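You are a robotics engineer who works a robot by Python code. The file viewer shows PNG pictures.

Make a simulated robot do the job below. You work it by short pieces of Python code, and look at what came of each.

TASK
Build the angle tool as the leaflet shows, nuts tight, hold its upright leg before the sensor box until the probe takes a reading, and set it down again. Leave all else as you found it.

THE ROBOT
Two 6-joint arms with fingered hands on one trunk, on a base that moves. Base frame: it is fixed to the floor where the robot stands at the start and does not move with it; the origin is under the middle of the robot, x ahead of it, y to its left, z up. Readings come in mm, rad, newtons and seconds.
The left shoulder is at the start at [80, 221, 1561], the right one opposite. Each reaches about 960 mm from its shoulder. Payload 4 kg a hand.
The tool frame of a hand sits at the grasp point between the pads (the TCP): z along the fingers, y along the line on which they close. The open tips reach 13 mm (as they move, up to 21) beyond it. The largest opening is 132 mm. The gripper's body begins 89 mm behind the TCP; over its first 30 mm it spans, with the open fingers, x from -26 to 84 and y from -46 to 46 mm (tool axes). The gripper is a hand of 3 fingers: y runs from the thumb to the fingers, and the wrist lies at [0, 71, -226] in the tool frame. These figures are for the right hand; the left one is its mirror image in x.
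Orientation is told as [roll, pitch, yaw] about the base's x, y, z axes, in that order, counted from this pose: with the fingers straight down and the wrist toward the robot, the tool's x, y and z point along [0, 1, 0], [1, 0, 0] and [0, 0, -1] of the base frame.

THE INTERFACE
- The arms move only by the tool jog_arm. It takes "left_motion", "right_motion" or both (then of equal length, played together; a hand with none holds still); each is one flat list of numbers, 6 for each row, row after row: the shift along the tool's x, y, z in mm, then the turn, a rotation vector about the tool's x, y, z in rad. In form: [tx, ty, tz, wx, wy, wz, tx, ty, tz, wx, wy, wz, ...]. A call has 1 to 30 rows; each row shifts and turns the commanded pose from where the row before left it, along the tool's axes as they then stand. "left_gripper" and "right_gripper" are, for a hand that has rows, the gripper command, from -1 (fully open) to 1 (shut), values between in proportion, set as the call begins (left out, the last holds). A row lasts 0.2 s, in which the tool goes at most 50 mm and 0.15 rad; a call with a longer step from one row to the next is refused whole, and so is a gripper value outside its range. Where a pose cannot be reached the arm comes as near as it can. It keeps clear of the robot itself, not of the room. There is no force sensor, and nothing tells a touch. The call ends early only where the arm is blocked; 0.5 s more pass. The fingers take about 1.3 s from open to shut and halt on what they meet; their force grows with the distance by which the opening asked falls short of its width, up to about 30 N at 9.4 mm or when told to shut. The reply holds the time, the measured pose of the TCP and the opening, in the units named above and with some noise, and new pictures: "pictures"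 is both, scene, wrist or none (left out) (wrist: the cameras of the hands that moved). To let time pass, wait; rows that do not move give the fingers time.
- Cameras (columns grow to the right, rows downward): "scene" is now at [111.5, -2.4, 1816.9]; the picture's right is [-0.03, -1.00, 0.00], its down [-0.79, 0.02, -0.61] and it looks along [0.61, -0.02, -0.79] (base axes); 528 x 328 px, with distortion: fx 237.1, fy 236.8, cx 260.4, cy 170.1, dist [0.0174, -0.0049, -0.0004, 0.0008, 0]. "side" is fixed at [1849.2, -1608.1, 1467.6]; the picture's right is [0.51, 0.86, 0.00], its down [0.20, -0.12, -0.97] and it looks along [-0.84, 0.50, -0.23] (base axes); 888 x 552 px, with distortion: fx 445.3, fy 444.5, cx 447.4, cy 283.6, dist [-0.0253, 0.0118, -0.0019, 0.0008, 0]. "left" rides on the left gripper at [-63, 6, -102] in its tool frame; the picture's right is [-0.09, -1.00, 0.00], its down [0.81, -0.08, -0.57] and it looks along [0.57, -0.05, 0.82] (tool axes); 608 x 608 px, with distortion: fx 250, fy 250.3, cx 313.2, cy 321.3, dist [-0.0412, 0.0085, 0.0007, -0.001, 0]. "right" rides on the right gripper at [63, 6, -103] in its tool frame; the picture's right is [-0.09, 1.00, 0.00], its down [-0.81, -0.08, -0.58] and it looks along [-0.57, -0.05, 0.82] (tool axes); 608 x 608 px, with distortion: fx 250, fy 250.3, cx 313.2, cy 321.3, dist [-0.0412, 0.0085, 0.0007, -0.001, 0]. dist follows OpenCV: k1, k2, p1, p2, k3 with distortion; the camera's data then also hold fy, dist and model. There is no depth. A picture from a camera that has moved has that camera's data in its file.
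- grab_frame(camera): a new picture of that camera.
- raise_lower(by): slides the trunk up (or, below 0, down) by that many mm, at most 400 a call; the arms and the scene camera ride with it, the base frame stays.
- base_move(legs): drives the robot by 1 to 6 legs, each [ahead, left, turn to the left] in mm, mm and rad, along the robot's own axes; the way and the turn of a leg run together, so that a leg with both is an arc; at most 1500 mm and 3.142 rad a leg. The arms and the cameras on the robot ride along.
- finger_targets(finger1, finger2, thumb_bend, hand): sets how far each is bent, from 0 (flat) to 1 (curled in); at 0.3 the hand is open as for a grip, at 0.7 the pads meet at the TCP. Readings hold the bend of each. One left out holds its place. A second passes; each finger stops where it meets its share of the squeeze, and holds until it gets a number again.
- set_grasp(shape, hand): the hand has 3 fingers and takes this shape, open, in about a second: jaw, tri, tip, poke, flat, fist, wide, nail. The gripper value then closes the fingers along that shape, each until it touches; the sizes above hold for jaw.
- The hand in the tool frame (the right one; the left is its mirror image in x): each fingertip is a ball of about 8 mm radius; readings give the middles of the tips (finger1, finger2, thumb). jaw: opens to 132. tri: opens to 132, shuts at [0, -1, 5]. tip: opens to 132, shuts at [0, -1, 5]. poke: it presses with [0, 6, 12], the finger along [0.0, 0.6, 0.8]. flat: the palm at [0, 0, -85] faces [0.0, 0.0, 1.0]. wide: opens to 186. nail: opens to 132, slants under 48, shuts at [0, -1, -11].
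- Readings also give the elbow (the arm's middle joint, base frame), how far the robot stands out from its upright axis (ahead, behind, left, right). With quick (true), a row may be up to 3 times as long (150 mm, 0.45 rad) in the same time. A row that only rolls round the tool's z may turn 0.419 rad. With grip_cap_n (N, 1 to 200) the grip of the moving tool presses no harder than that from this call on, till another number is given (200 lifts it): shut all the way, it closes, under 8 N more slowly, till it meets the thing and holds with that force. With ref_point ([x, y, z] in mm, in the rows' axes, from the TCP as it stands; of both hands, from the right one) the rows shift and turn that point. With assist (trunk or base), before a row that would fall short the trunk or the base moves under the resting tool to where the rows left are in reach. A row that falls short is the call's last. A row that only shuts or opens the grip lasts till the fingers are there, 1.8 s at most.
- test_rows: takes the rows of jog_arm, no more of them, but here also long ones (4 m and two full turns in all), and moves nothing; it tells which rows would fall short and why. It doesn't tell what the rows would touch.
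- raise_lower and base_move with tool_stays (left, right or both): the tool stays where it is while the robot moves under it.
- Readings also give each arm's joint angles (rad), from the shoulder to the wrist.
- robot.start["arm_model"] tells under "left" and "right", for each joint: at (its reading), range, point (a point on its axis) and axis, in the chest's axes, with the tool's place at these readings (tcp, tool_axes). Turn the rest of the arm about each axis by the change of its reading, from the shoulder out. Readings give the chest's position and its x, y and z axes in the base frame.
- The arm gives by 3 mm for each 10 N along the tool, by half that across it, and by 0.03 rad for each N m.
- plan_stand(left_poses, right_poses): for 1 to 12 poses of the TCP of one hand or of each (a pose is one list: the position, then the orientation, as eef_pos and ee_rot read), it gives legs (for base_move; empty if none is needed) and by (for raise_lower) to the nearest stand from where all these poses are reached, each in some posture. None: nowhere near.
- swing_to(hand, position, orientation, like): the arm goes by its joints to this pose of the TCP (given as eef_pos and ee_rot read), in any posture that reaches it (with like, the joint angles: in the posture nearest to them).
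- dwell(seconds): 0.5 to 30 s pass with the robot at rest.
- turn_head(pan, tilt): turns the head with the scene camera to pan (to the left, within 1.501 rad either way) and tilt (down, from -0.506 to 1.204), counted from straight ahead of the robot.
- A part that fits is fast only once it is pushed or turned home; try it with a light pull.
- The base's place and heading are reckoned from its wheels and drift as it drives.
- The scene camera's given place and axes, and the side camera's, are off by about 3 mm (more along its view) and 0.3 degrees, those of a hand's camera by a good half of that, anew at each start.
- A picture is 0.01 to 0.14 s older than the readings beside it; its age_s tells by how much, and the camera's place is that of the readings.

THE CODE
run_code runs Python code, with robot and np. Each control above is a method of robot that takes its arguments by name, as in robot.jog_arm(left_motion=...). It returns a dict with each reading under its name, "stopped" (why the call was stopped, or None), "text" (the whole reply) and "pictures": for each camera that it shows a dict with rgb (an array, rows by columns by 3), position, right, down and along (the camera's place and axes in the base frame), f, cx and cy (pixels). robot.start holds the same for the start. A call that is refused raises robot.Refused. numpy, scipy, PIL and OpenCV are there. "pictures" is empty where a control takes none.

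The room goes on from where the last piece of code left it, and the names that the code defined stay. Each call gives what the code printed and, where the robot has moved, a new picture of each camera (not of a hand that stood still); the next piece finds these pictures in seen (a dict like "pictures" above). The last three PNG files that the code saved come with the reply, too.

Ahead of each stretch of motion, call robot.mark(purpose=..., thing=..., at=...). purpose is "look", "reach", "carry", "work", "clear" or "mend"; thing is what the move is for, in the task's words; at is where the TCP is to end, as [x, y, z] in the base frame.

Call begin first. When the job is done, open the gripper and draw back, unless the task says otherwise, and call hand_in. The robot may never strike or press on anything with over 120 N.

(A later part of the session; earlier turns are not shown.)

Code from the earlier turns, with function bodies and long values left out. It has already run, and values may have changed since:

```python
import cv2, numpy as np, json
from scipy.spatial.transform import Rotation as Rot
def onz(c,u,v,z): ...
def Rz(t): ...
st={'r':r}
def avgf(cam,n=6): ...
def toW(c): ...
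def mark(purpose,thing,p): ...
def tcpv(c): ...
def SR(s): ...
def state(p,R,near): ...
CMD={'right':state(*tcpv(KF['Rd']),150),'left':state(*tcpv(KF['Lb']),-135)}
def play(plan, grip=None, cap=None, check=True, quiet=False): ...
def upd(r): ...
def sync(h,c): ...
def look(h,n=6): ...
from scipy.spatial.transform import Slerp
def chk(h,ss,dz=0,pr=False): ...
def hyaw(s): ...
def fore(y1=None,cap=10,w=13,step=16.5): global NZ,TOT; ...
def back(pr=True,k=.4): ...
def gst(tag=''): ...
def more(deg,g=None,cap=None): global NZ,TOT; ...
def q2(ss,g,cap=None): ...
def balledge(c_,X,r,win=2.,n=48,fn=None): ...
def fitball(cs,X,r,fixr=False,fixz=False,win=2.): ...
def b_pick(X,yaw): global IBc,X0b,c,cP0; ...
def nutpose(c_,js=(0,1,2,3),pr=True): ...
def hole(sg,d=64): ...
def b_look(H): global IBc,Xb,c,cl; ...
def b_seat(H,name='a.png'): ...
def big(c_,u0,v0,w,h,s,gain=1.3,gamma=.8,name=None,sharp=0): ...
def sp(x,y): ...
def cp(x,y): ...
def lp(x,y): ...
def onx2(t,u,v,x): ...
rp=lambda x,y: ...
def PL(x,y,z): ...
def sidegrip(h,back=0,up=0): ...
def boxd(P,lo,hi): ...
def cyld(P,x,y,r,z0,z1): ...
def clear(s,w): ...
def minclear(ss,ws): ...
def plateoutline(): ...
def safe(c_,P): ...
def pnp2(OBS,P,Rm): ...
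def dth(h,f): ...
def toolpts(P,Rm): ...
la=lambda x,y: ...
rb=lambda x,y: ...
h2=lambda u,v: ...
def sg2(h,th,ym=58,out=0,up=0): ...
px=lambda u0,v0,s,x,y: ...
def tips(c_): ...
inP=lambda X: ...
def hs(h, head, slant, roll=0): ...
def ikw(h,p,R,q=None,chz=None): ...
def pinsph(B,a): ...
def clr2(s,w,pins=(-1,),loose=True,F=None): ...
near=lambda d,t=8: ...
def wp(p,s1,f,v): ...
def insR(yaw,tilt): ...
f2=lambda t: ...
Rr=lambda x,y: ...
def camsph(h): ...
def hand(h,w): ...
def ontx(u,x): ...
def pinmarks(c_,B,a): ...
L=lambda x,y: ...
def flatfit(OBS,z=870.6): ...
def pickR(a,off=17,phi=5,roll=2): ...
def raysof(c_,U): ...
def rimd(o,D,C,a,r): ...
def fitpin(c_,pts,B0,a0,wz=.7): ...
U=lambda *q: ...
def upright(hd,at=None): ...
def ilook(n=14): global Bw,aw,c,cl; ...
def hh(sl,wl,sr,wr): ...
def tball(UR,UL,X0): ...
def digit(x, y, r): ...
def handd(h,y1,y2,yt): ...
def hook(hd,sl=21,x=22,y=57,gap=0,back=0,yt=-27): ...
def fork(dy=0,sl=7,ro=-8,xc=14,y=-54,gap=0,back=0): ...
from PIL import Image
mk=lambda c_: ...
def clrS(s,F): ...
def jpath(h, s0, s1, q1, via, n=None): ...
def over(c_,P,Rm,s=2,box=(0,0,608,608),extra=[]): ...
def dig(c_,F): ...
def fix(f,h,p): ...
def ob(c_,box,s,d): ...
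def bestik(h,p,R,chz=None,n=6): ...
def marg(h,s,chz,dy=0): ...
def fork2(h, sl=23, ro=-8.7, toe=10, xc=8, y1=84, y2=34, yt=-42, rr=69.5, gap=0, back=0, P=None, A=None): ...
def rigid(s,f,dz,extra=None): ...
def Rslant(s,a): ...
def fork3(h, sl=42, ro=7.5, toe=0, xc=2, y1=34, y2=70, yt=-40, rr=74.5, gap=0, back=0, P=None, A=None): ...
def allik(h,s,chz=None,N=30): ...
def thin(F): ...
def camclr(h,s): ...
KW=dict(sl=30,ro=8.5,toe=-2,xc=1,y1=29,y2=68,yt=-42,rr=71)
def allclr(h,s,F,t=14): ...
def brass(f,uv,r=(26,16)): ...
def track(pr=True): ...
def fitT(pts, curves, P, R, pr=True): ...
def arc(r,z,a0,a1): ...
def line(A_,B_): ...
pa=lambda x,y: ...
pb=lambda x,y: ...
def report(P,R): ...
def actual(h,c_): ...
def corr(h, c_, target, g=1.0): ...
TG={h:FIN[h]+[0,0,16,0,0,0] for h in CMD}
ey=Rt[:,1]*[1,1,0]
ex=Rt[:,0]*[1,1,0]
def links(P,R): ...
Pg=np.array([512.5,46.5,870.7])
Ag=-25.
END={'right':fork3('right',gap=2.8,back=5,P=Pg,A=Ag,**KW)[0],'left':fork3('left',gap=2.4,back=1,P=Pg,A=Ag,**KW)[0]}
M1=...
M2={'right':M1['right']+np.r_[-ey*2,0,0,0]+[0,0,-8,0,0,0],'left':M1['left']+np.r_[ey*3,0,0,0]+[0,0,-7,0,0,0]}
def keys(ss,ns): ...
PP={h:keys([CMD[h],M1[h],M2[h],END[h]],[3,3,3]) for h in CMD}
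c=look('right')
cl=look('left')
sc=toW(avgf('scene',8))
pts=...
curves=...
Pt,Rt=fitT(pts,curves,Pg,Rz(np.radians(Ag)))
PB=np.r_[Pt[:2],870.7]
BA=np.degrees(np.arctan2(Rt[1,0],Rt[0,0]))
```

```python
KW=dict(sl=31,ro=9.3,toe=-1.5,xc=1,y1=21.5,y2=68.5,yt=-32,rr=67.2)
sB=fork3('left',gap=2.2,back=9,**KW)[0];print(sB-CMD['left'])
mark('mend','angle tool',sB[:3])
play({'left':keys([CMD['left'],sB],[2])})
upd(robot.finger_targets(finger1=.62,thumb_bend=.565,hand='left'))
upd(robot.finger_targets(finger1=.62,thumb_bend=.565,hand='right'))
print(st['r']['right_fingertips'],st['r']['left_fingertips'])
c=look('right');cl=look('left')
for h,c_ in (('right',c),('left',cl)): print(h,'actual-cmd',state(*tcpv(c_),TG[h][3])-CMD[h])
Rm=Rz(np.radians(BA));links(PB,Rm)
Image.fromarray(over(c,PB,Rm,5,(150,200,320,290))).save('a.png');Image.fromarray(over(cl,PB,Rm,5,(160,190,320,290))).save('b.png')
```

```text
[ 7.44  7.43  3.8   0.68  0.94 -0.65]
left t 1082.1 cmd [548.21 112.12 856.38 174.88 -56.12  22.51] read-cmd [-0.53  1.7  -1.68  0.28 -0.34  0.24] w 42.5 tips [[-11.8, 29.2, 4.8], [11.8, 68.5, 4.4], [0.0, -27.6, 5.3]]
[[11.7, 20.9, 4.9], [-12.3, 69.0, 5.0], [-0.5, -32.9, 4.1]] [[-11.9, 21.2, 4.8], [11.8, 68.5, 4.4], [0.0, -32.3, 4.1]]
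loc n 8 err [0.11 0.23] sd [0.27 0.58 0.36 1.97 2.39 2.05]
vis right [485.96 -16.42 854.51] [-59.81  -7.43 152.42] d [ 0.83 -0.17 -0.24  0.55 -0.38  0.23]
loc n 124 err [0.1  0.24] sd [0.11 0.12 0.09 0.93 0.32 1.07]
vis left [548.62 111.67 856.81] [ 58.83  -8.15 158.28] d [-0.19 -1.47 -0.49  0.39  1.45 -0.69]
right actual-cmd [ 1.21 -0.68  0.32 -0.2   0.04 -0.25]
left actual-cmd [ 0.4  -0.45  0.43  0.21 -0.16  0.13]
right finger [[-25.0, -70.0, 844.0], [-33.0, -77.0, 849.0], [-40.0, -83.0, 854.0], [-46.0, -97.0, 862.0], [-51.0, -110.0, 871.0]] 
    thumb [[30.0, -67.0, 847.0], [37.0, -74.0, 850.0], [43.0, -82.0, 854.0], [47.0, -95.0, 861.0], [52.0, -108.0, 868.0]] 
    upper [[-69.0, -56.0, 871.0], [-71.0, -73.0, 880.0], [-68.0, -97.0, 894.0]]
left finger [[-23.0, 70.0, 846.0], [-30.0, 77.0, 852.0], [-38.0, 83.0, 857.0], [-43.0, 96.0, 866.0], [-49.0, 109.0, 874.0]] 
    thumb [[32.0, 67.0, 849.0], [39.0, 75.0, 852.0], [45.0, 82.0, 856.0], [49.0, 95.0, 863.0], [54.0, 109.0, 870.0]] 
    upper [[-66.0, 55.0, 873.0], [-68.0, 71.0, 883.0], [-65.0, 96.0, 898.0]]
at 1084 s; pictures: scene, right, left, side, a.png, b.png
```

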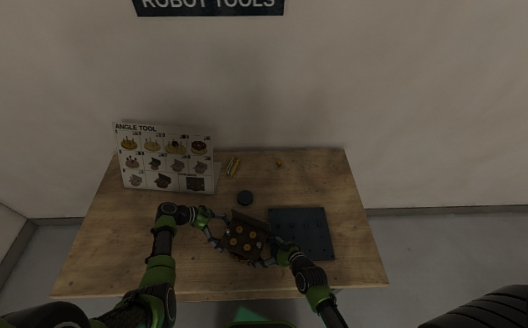

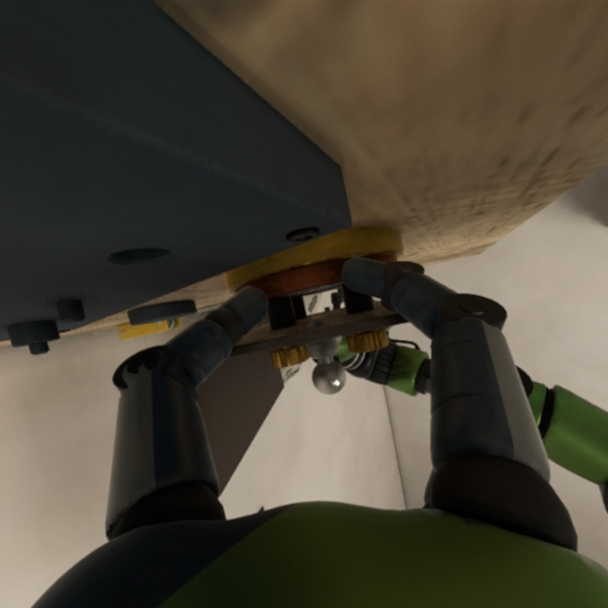

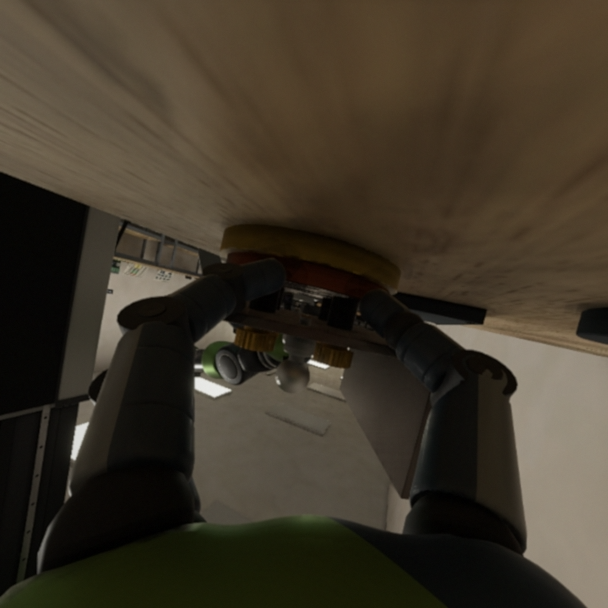

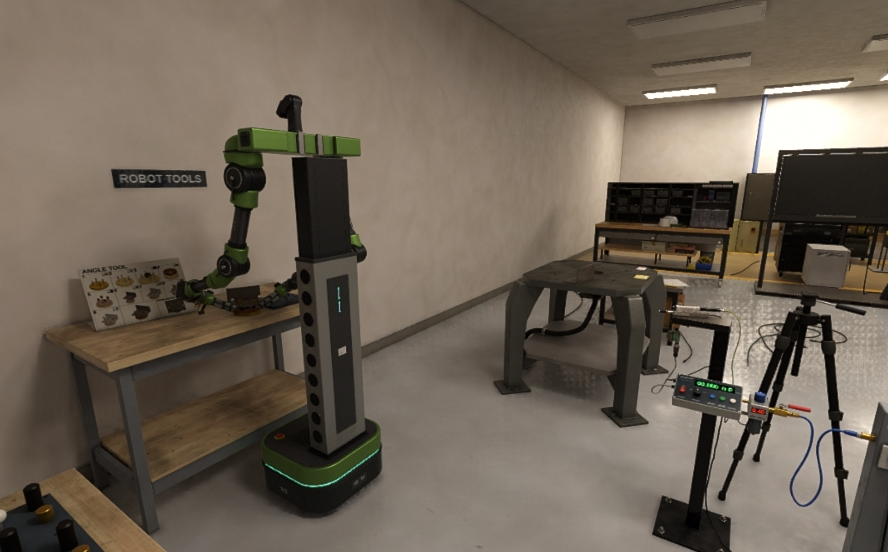

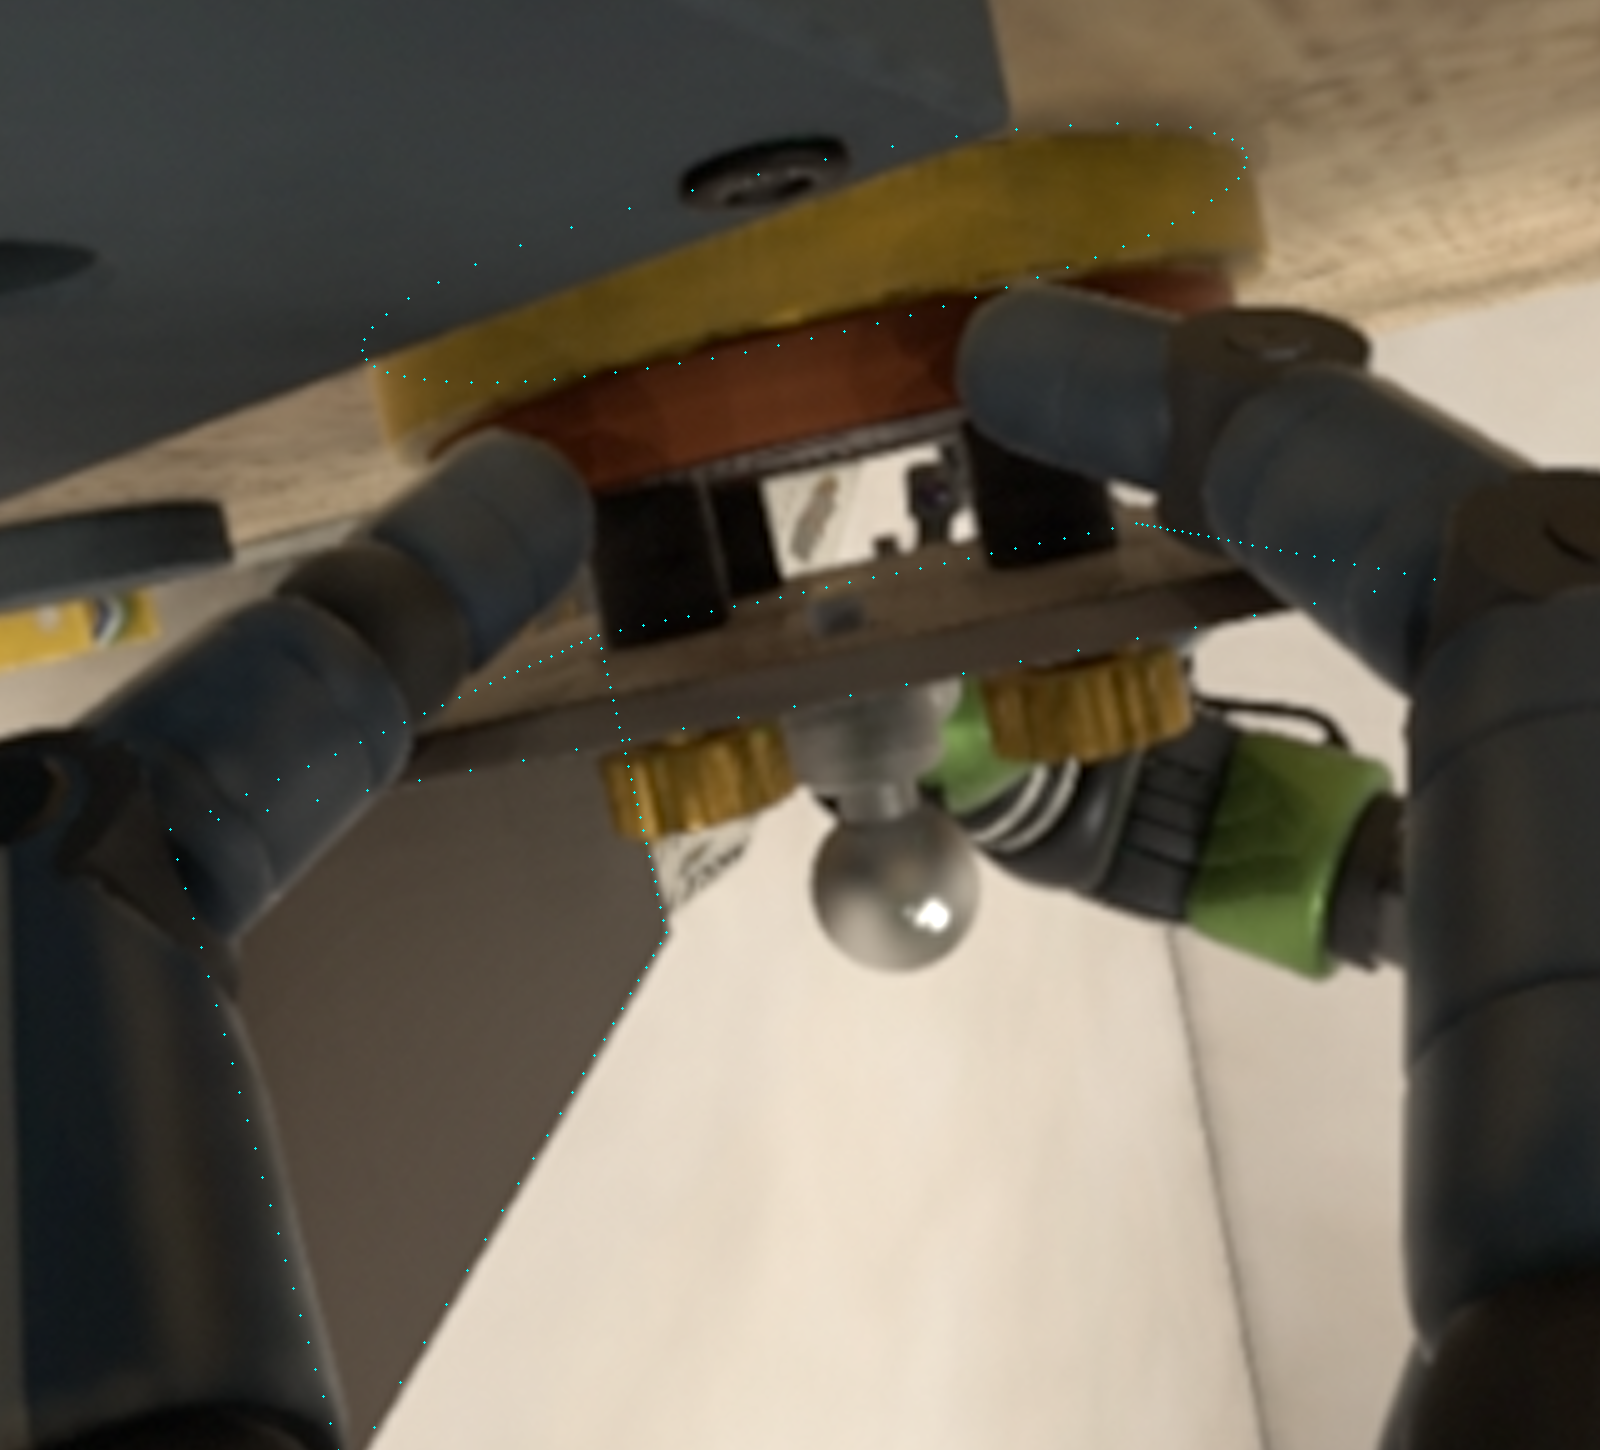

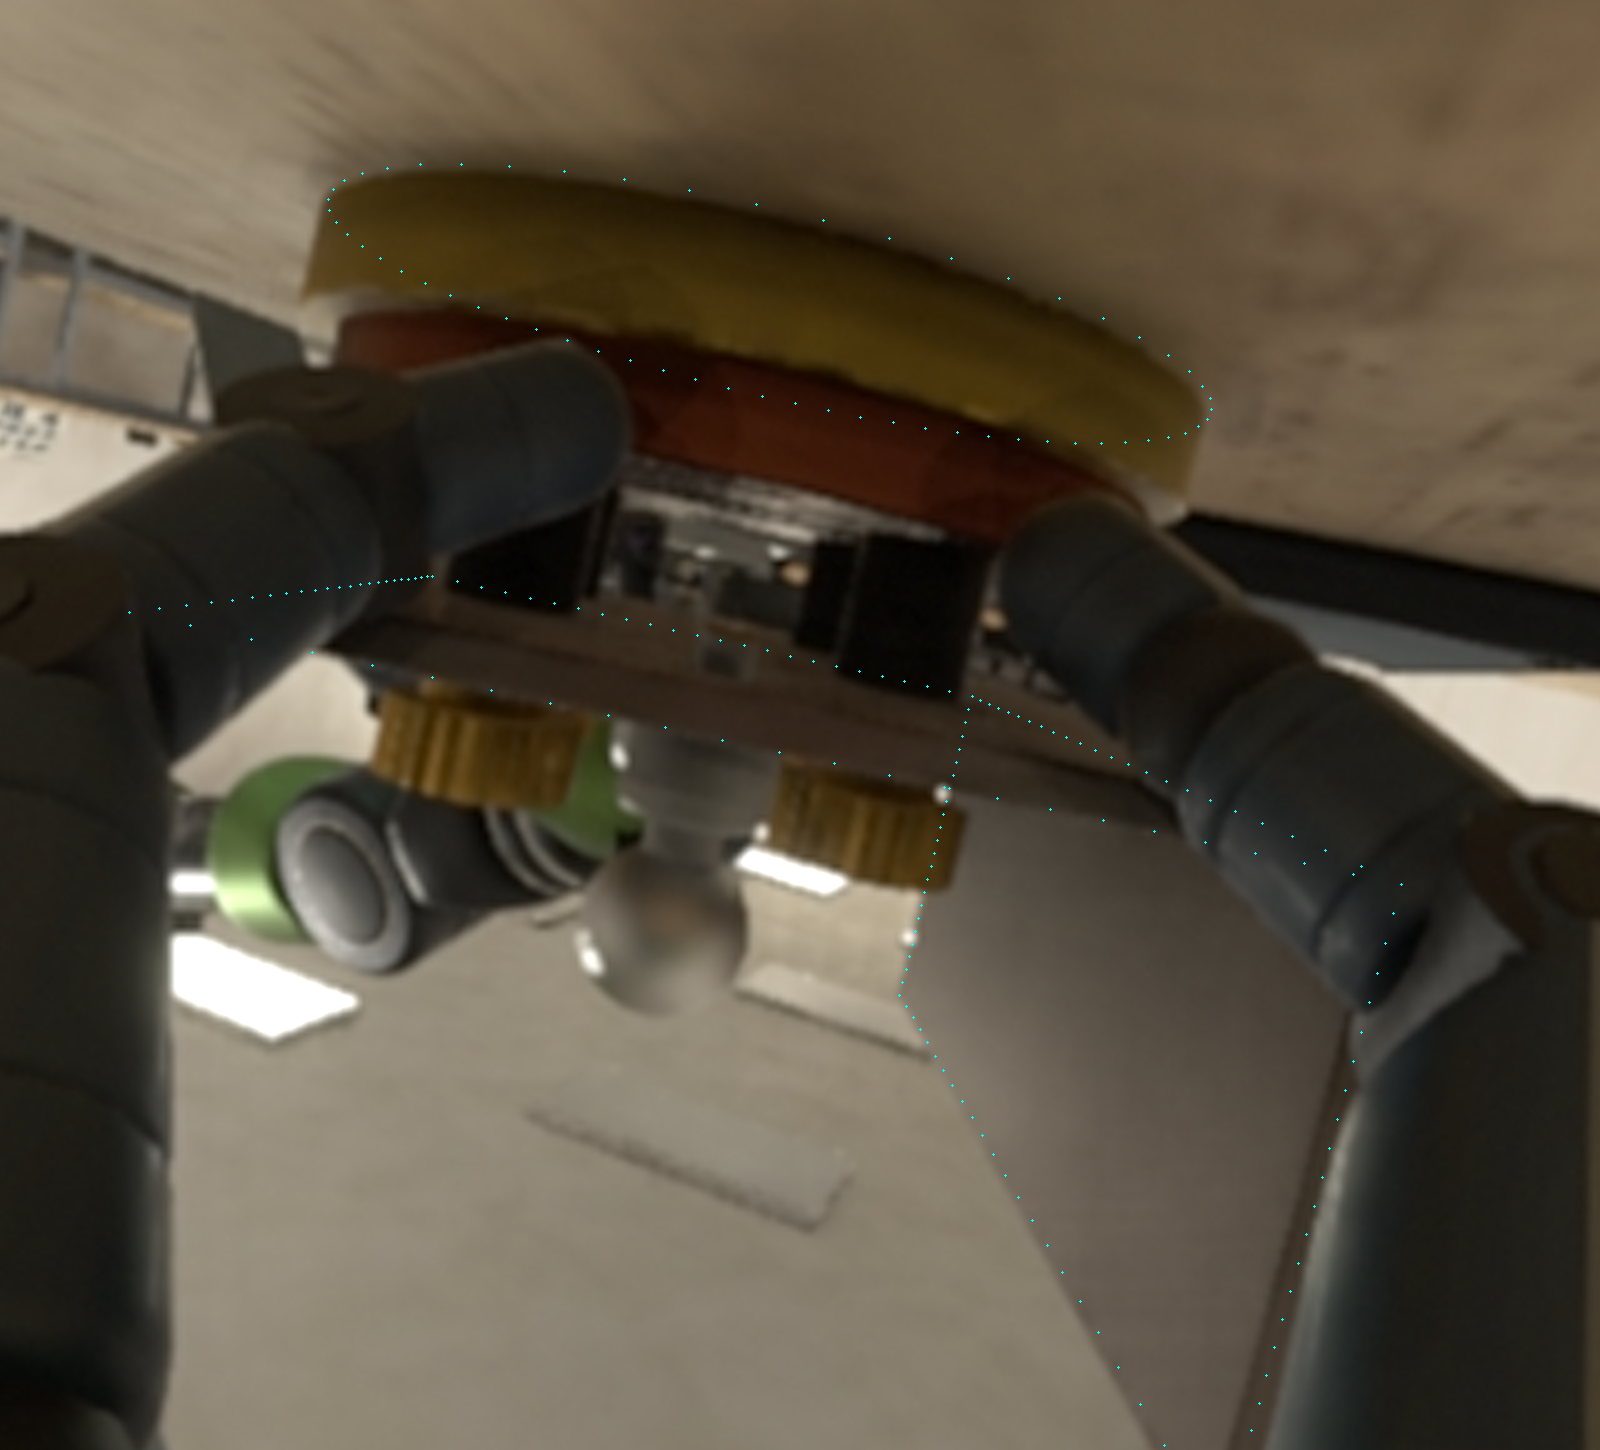

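```python
sync('right',c);sync('left',cl)
K0={h:fork3(h,gap=.9,**KW)[0] for h in CMD};print(fork3('right',gap=.9,**KW)[1],camclr('right',K0['right']))
SQ={'right':np.array([-3.5,-3.4,-1.8,-.2,-.05,0]),'left':np.array([3.9,3.4,1.2,.3,-.1,-.5])}   # give per 10 mm of squeeze
DF={'right':np.array([-11.8,-6.8,-9.4,-1.55,-.66,.95]),'left':np.array([9.8,10.7,.5,1.3,-.8,-.9])} # give when carrying
K1={h:K0[h]-1.5*SQ[h] for h in CMD};K2={h:K0[h]-DF[h]+[0,0,14,0,0,0] for h in CMD}
PP={h:keys([CMD[h],K0[h],K1[h],K2[h]],[2,2,3]) for h in CMD}
for h in CMD: print(h,K0[h],K1[h],K2[h],chk(h,PP[h]))
TG={h:K0[h]+[0,0,14,0,0,0] for h in CMD}
mark('carry','angle tool',TG['right'][:3])
play(PP)
for i in range(3): track()
c=look('right');cl=look('left')
for h,c_ in (('right',c),('left',cl)): print(h,'actual-target',state(*tcpv(c_),TG[h][3])-TG[h],'actual-cmd',state(*tcpv(c_),TG[h][3])-CMD[h])
big(c,150,200,320,290,5,gain=2,gamma=.75,name='a.png');big(cl,160,190,320,290,5,gain=2.2,gamma=.75,name='b.png')
sc=toW(avgf('scene',8));big(sc,190,190,120,100,8,gain=1.8,name='c.png');
```

```text
{'tops': array([ 0.2, -0.2]), 'cx': array([-42.5,  47.2]), 'tips': [[-23.8, -62.8, 842.6], [-66.7, -47.8, 869.4], [30.9, -59.7, 845.3]]} (np.float64(13.4), np.float64(1.6))
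right [490.83 -10.33 853.05 158.06  56.76 -20.01] [496.08  -5.23 855.75 158.36  56.84 -20.01] [502.63  -3.53 876.45 159.61  57.42 -20.96] 0.02065543414478194
left [544.77 105.21 853.05 174.88 -56.12  22.51] [538.92 100.11 851.25 174.43 -55.97  23.26] [534.97  94.51 866.55 173.58 -55.32  23.41] 0.025061627584884002
right t 1086.0 cmd [502.63  -3.53 876.45 159.61  57.42 -20.96] read-cmd [-14.02  -6.13  -9.85  -0.74  -1.18   1.57] w 40.5 tips [[11.9, 19.8, 5.5], [-12.3, 69.0, 5.0], [0.0, -34.1, 3.8]]
left t 1086.0 cmd [534.97  94.51 866.55 173.58 -55.32  23.41] read-cmd [ 8.42 12.64 -1.85  0.44  0.02 -0.52] w 40.4 tips [[-12.3, 19.9, 5.0], [11.8, 68.5, 4.4], [-0.3, -34.4, 3.4]]
[286.8 364.  368.6 347.9 254.8 351.1 337.  368.2] [625. 742. 752. 608.]
[288.6 363.9 370.4 348.  254.6 350.8 336.6 367.7] [627. 750. 769. 657.]
[288.6 364.  370.3 348.  254.3 351.  336.4 368. ] [628. 751. 755. 629.]
loc n 56 err [0.05 0.21] sd [0.33 0.27 0.27 1.5  1.4  1.85]
vis right [489.03  -8.98 866.24] [-58.1   -7.38 152.54] d [ 0.93 -0.95  0.17 -0.37 -0.18 -0.47]
loc n 124 err [0.08 0.19] sd [0.12 0.11 0.1  0.81 0.31 0.84]
vis left [543.3 105.3 866.1] [ 58.    -7.73 157.87] d [-0.83 -0.86 -0.24 -0.48 -0.2   0.54]
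right actual-target [-1.81  1.34 -0.8   0.78 -0.5   0.66] actual-cmd [-13.61  -5.46 -10.2   -0.77  -1.16   1.61]
left actual-target [-1.47  0.08 -0.94 -0.72  0.8   0.17] actual-cmd [ 8.33 10.78 -0.44  0.58  0.   -0.73]
at 1086 s; pictures: scene, right, left, side, a.png, b.png, c.png
```

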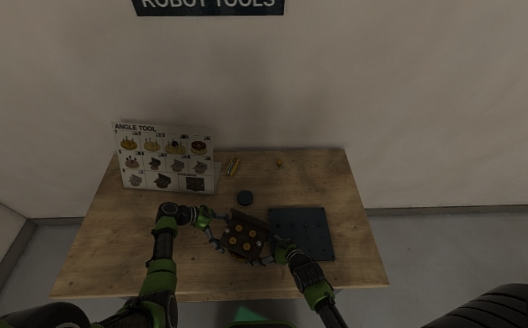

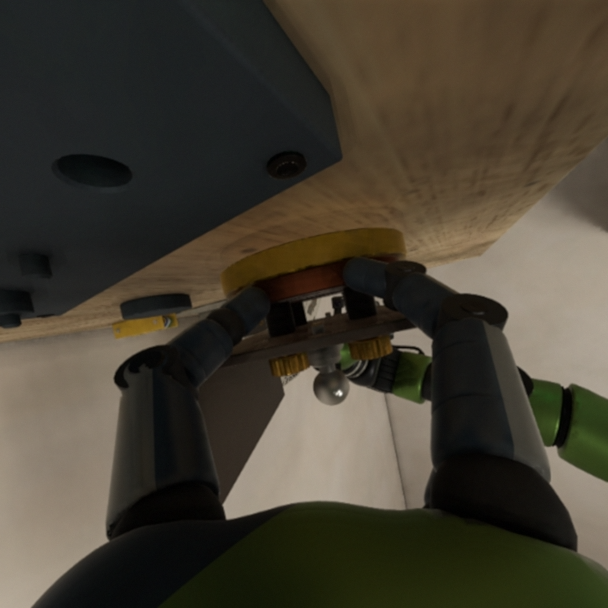

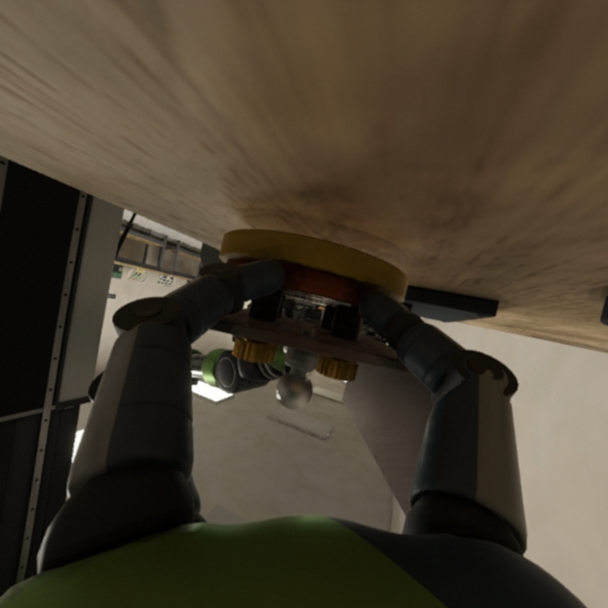

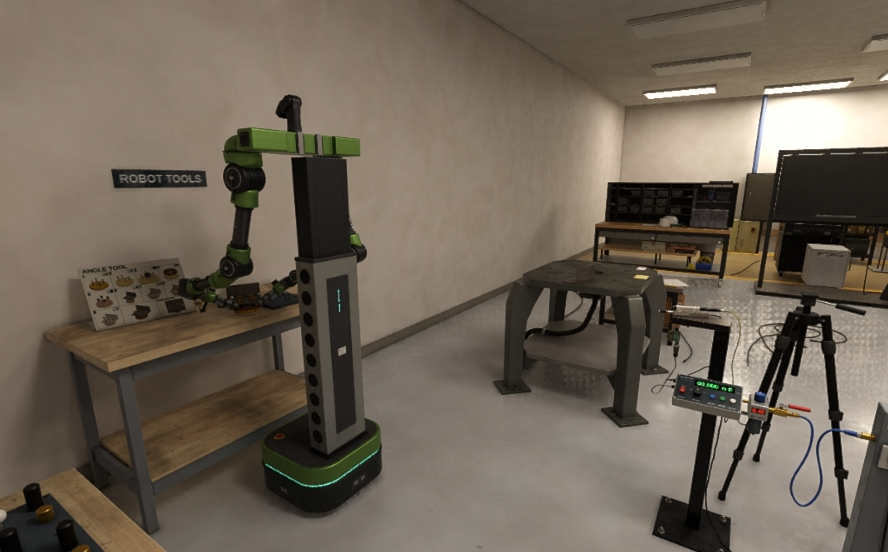

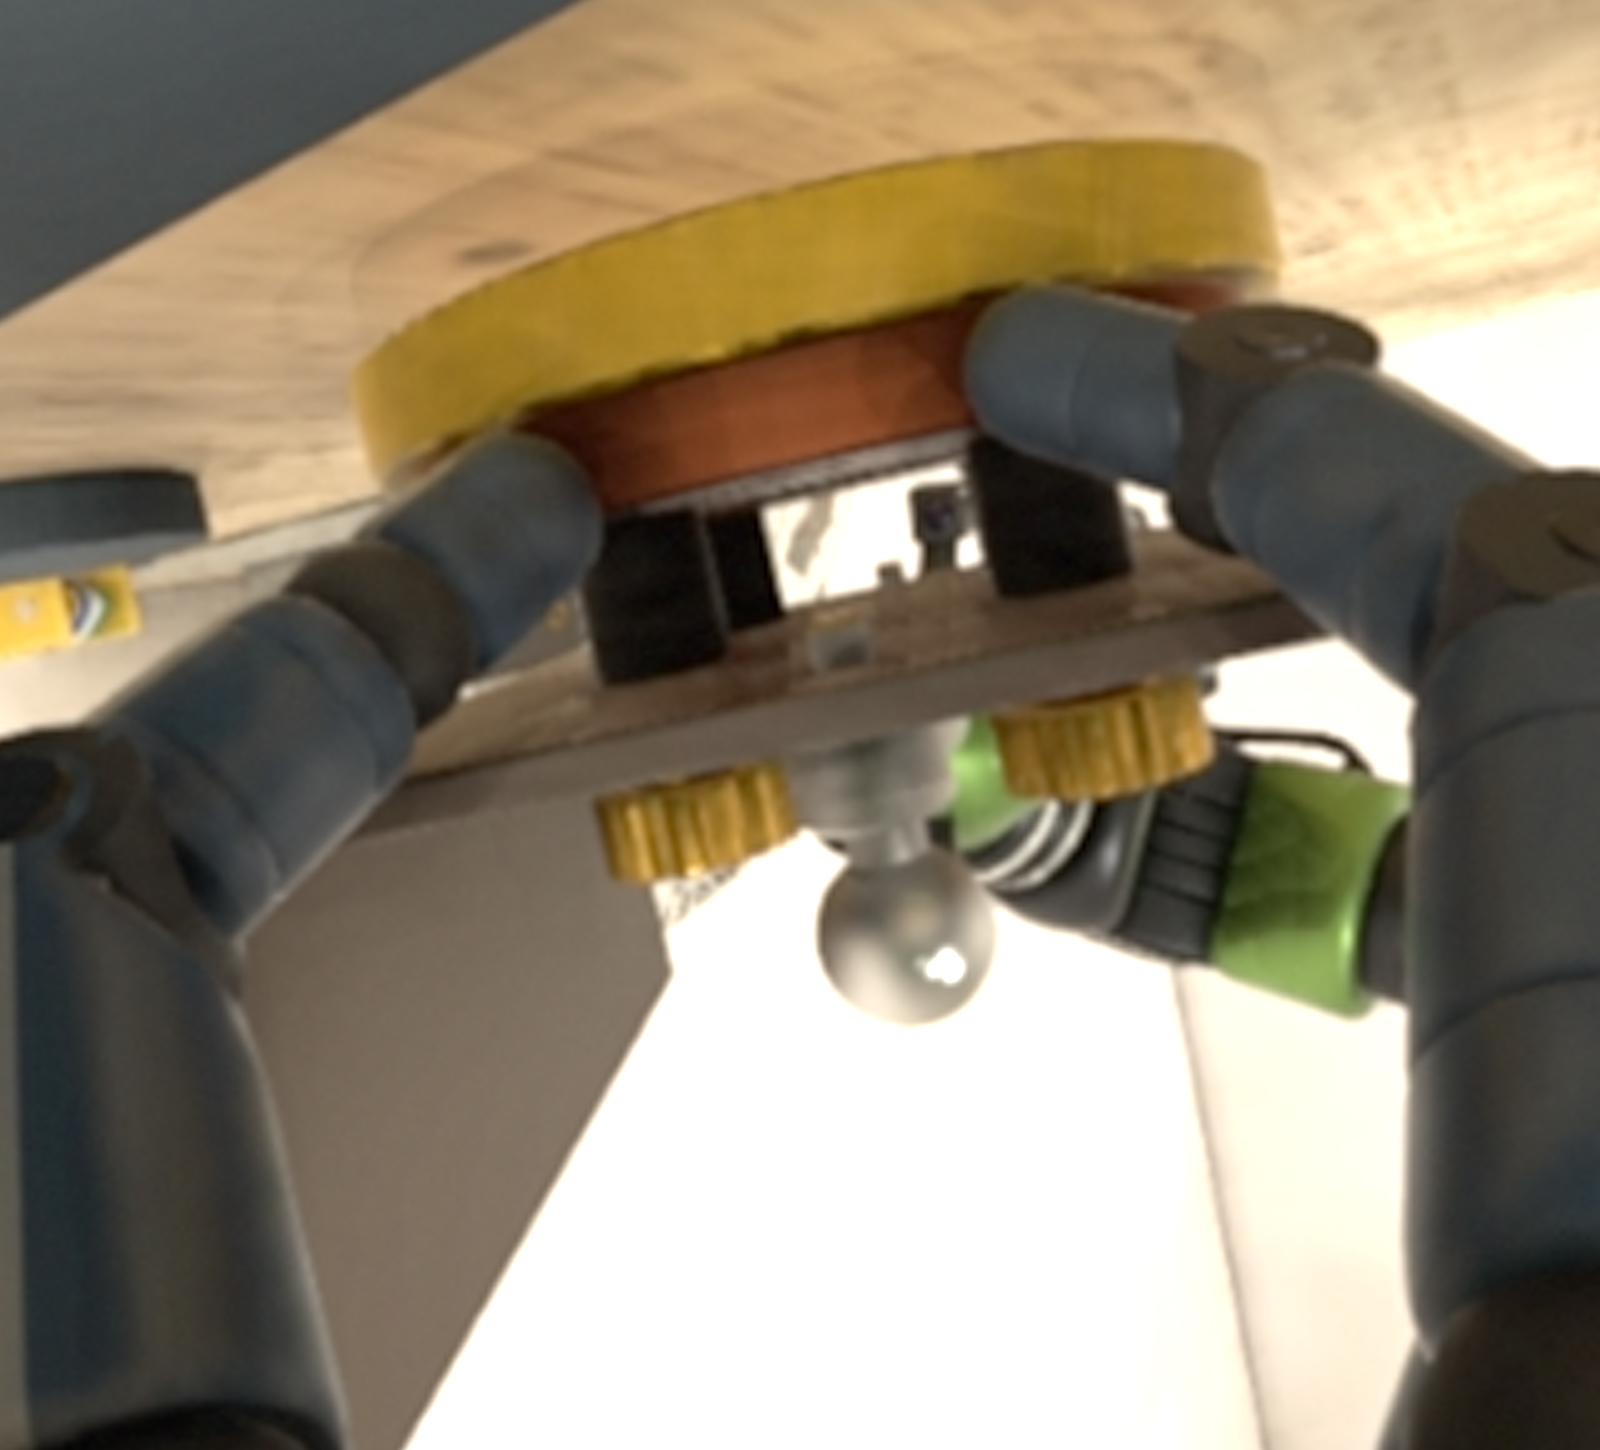

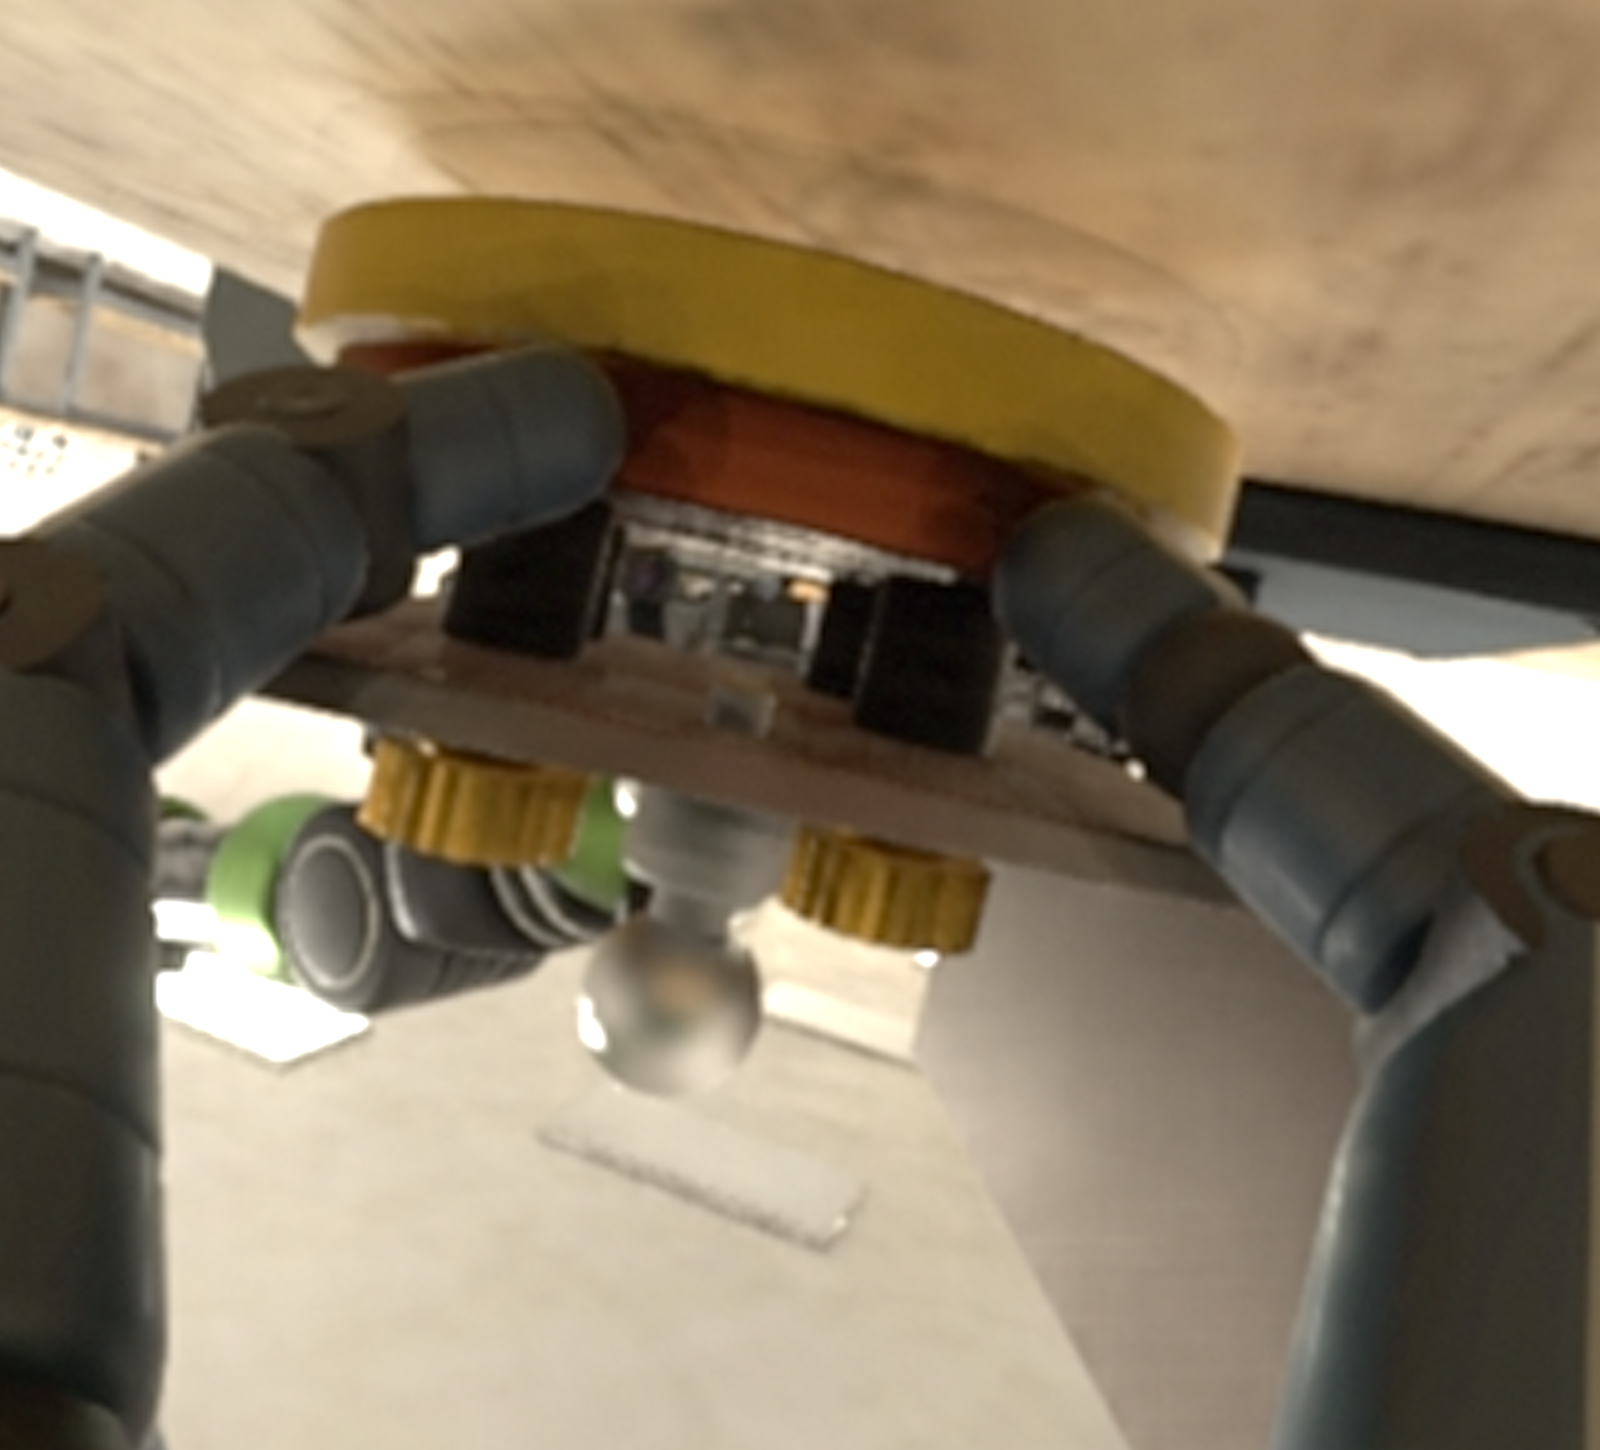

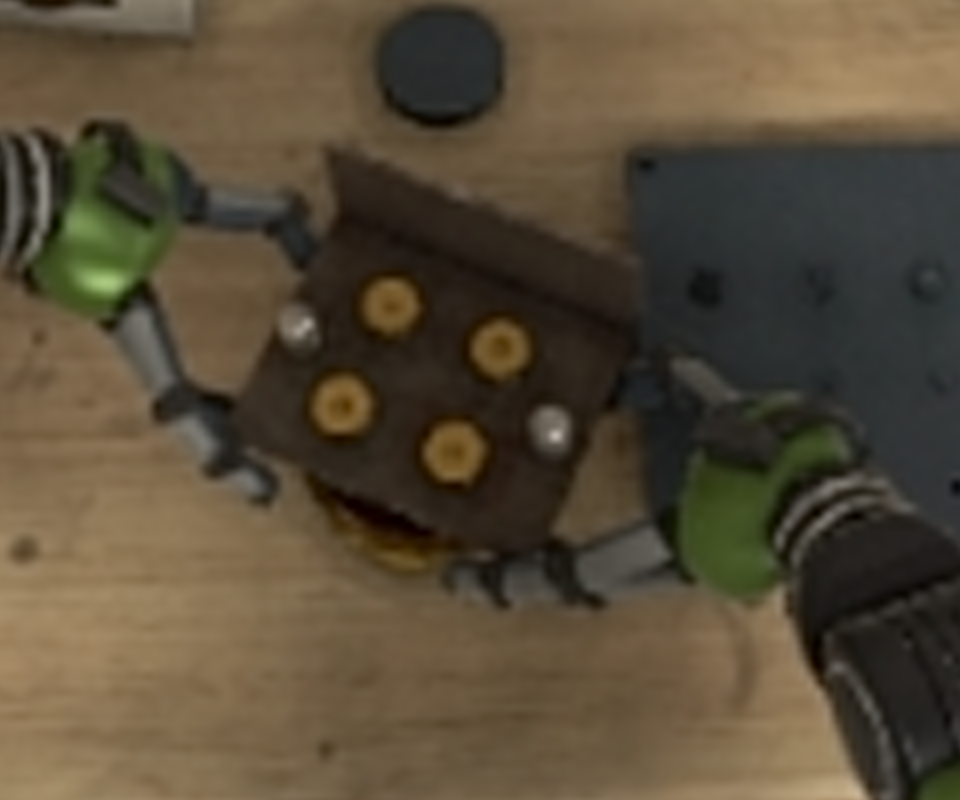

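```python
pts=[(c,(0,-63.7,22.6),pa(907,935)),(c,(66.5,79.6,70),pa(673,972)),(cl,(0,63.7,22.6),pb(668,1004)),(cl,(66.5,-79.6,70),pb(912,1050))]
curves=[(c,line((66.5,-79.6,70),(66.5,79.6,70)),[pa(410,1440),pa(540,1208)]),(cl,line((66.5,-79.6,70),(66.5,79.6,70)),[pb(1020,1250),pb(1125,1440)]),
 (c,line((-53.6,-79.6,0),(66.5,-79.6,0)),[pa(370,838),pa(1310,640)]),(cl,line((-53.6,79.6,0),(66.5,79.6,0)),[pb(270,700),pb(1220,903)]),
 (c,arc(64.2,-50.2,-170,-10),[pa(1100,139),pa(1200,143),pa(800,188),pa(500,280)]),(cl,arc(64.2,-50.2,10,170),[pb(460,197),pb(800,248),pb(1100,345),pb(1200,400)])]
Pt,Rt=fitT(pts,curves,PB+[0,0,13],Rm);report(Pt,Rt);links(Pt,Rt)
T1=track();r=upd(robot.dwell(seconds=4));T2=track();print(T2-T1,r['time'],r['right_fingertips'],r['left_fingertips'])
print(r['text'])
```

```text
plate [515.57  49.39 884.75] ypr [-24.56  -0.61  -0.56] res [-0.1 -0.3  0.1  0.6  0.1 -0.6 -0.2  0.4 -0.1  0.2 -0.1 -0.2 -0.1 -1.1  0.4  0.6 -0.3  0.2  0.4  0.3  0.5  0.5  0.1 -0.2]
base lowest 833.4 at 134.2 highest 835.3
right tips in tool [[-22.9, -62.8, 840.7], [-68.0, -48.4, 868.3], [32.2, -60.7, 844.1]]
left tips in tool [[-21.2, 62.4, 841.8], [-65.8, 48.0, 869.3], [34.2, 59.8, 844.8]]
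right finger [[-23.0, -63.0, 841.0], [-31.0, -70.0, 846.0], [-39.0, -76.0, 851.0], [-44.0, -89.0, 860.0], [-50.0, -102.0, 869.0]] 
    thumb [[32.0, -60.0, 844.0], [38.0, -67.0, 847.0], [45.0, -75.0, 850.0], [49.0, -88.0, 858.0], [53.0, -101.0, 865.0]] 
    upper [[-68.0, -49.0, 868.0], [-70.0, -65.0, 878.0], [-67.0, -89.0, 892.0]]
left finger [[-21.0, 62.0, 842.0], [-29.0, 69.0, 848.0], [-37.0, 75.0, 853.0], [-42.0, 88.0, 862.0], [-47.0, 101.0, 871.0]] 
    thumb [[34.0, 58.0, 844.0], [40.0, 66.0, 848.0], [47.0, 73.0, 851.0], [51.0, 86.0, 859.0], [55.0, 99.0, 866.0]] 
    upper [[-66.0, 47.0, 869.0], [-68.0, 63.0, 880.0], [-64.0, 87.0, 894.0]]
[288.6 364.  370.3 348.  254.3 351.1 336.3 368. ] [627. 749. 749. 624.]
[286.7 364.6 368.1 348.1 254.7 349.9 335.8 368.1] [635. 739. 765. 617.]
[-1.9   0.65 -2.18  0.05  0.42 -1.11 -0.51  0.11] 1090.3 [[12.1, 21.0, 5.0], [-12.3, 69.0, 5.0], [-0.2, -33.2, 5.3]] [[-12.4, 22.5, 5.8], [11.8, 68.5, 4.4], [-0.4, -30.9, 3.6]]
time: 1090.3
left_eef_pos: [-479.9, -1449.7, 864.6]
left_ee_rot: [1.012, -0.135, 0.1]
left_grip_width: 38.8
left_shape: fingers
left_bend: [0.61, 0.33, 0.56]
left_fingertips: [[-12.4, 22.5, 5.8], [11.8, 68.5, 4.4], [-0.4, -30.9, 3.6]]
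left_joint angles: [0.208, 0.162, 0.0, 1.148, 1.098, -1.333, 2.698]
left_elbow: [-158.5, -1427.0, 1120.4]
right_eef_pos: [-486.9, -1321.4, 865.2]
right_ee_rot: [-1.016, -0.125, 0.026]
right_grip_width: 40.8
right_shape: fingers
right_bend: [0.62, 0.33, 0.56]
right_fingertips: [[12.1, 21.0, 5.0], [-12.3, 69.0, 5.0], [-0.2, -33.2, 5.3]]
right_joint angles: [-0.34, -0.401, 0.0, 1.696, 0.101, -0.225, -1.962]
right_elbow: [-219.3, -890.3, 1123.8]
trunk travel left (down, up): [-738.0, 102.0]
robot x, y, heading: [-118.2, -1129.7, -2.646]
stands out: [566.0, 290.0, 371.0, 323.0]
chest position: [-124.7, -1133.6, 1484.8]
chest axes: [[-0.8799, -0.4751, -0.0034], [0.4751, -0.8799, -0.0004], [-0.0028, -0.0019, 1.0]]
head pan, tilt: [-0.031, 0.915]
at 1090 s; pictures: scene, side
```

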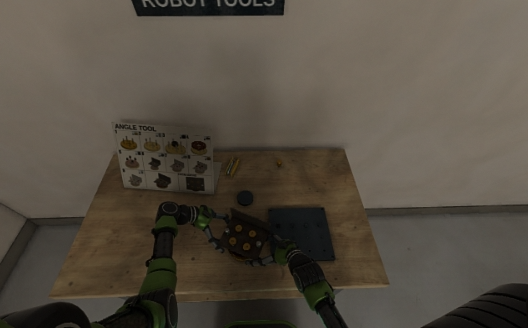

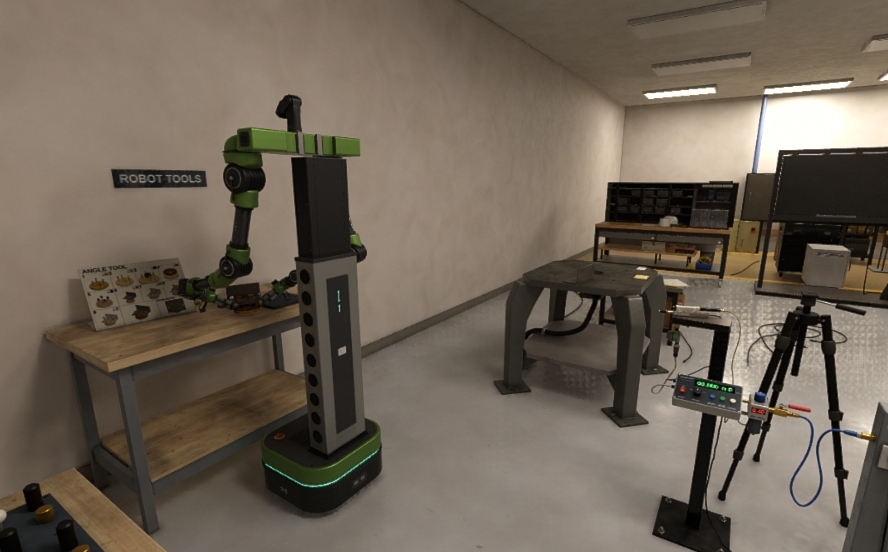

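```python
sd=avgf('side',2)
for nm,uv in dict(tabA=(512,388),tabB=(625,420),tabC=(657,370),post=(693,524),trip1=(722,497),trip2=(845,522),corner=(365,353),wall2=(500,292)).items(): print(nm,onz(sd,*uv,0).round(0))
POSE0=np.array(st['r']['robot x, y, heading']);cCar,clCar=c,cl
mark('carry','angle tool',TG['right'][:3]+[-100,0,30])
r=upd(robot.raise_lower(by=30));T3=track()
r=upd(robot.base_move(legs=[[-100,0,0]]));print(r['time'],r['robot x, y, heading'],r['right_fingertips'],r['left_fingertips'])
T4=track();T4=track();print(T4-T1)
```

```text
tabA [-455.  296.    0.]
tabB [258. 625.   0.]
tabC [-110. 1477.    0.]
post [989. 148.   0.]
trip1 [960. 432.   0.]
trip2 [1326.  732.    0.]
corner [-1631.  -383.     0.]
wall2 [-2766.  1938.     0.]
[290.8 363.6 371.9 347.7 253.7 350.5 334.2 368.7] [619. 746. 767. 595.]
1093.6 [-37.8, -1084.9, -2.65] [[11.6, 24.1, 6.0], [-12.3, 69.0, 5.0], [0.0, -29.7, 4.8]] [[-13.0, 22.8, 6.1], [11.8, 68.5, 4.4], [0.1, -29.4, 3.2]]
[291.5 363.4 372.3 347.4 253.1 350.  333.8 368.3] [620. 735. 793. 664.]
[291.4 363.4 372.3 347.4 253.  350.1 333.7 368.3] [620. 738. 774. 656.]
[ 2.85 -0.54  2.05 -0.64 -1.35 -0.91 -2.65  0.32]
at 1094 s; pictures: scene, right, left, side
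```

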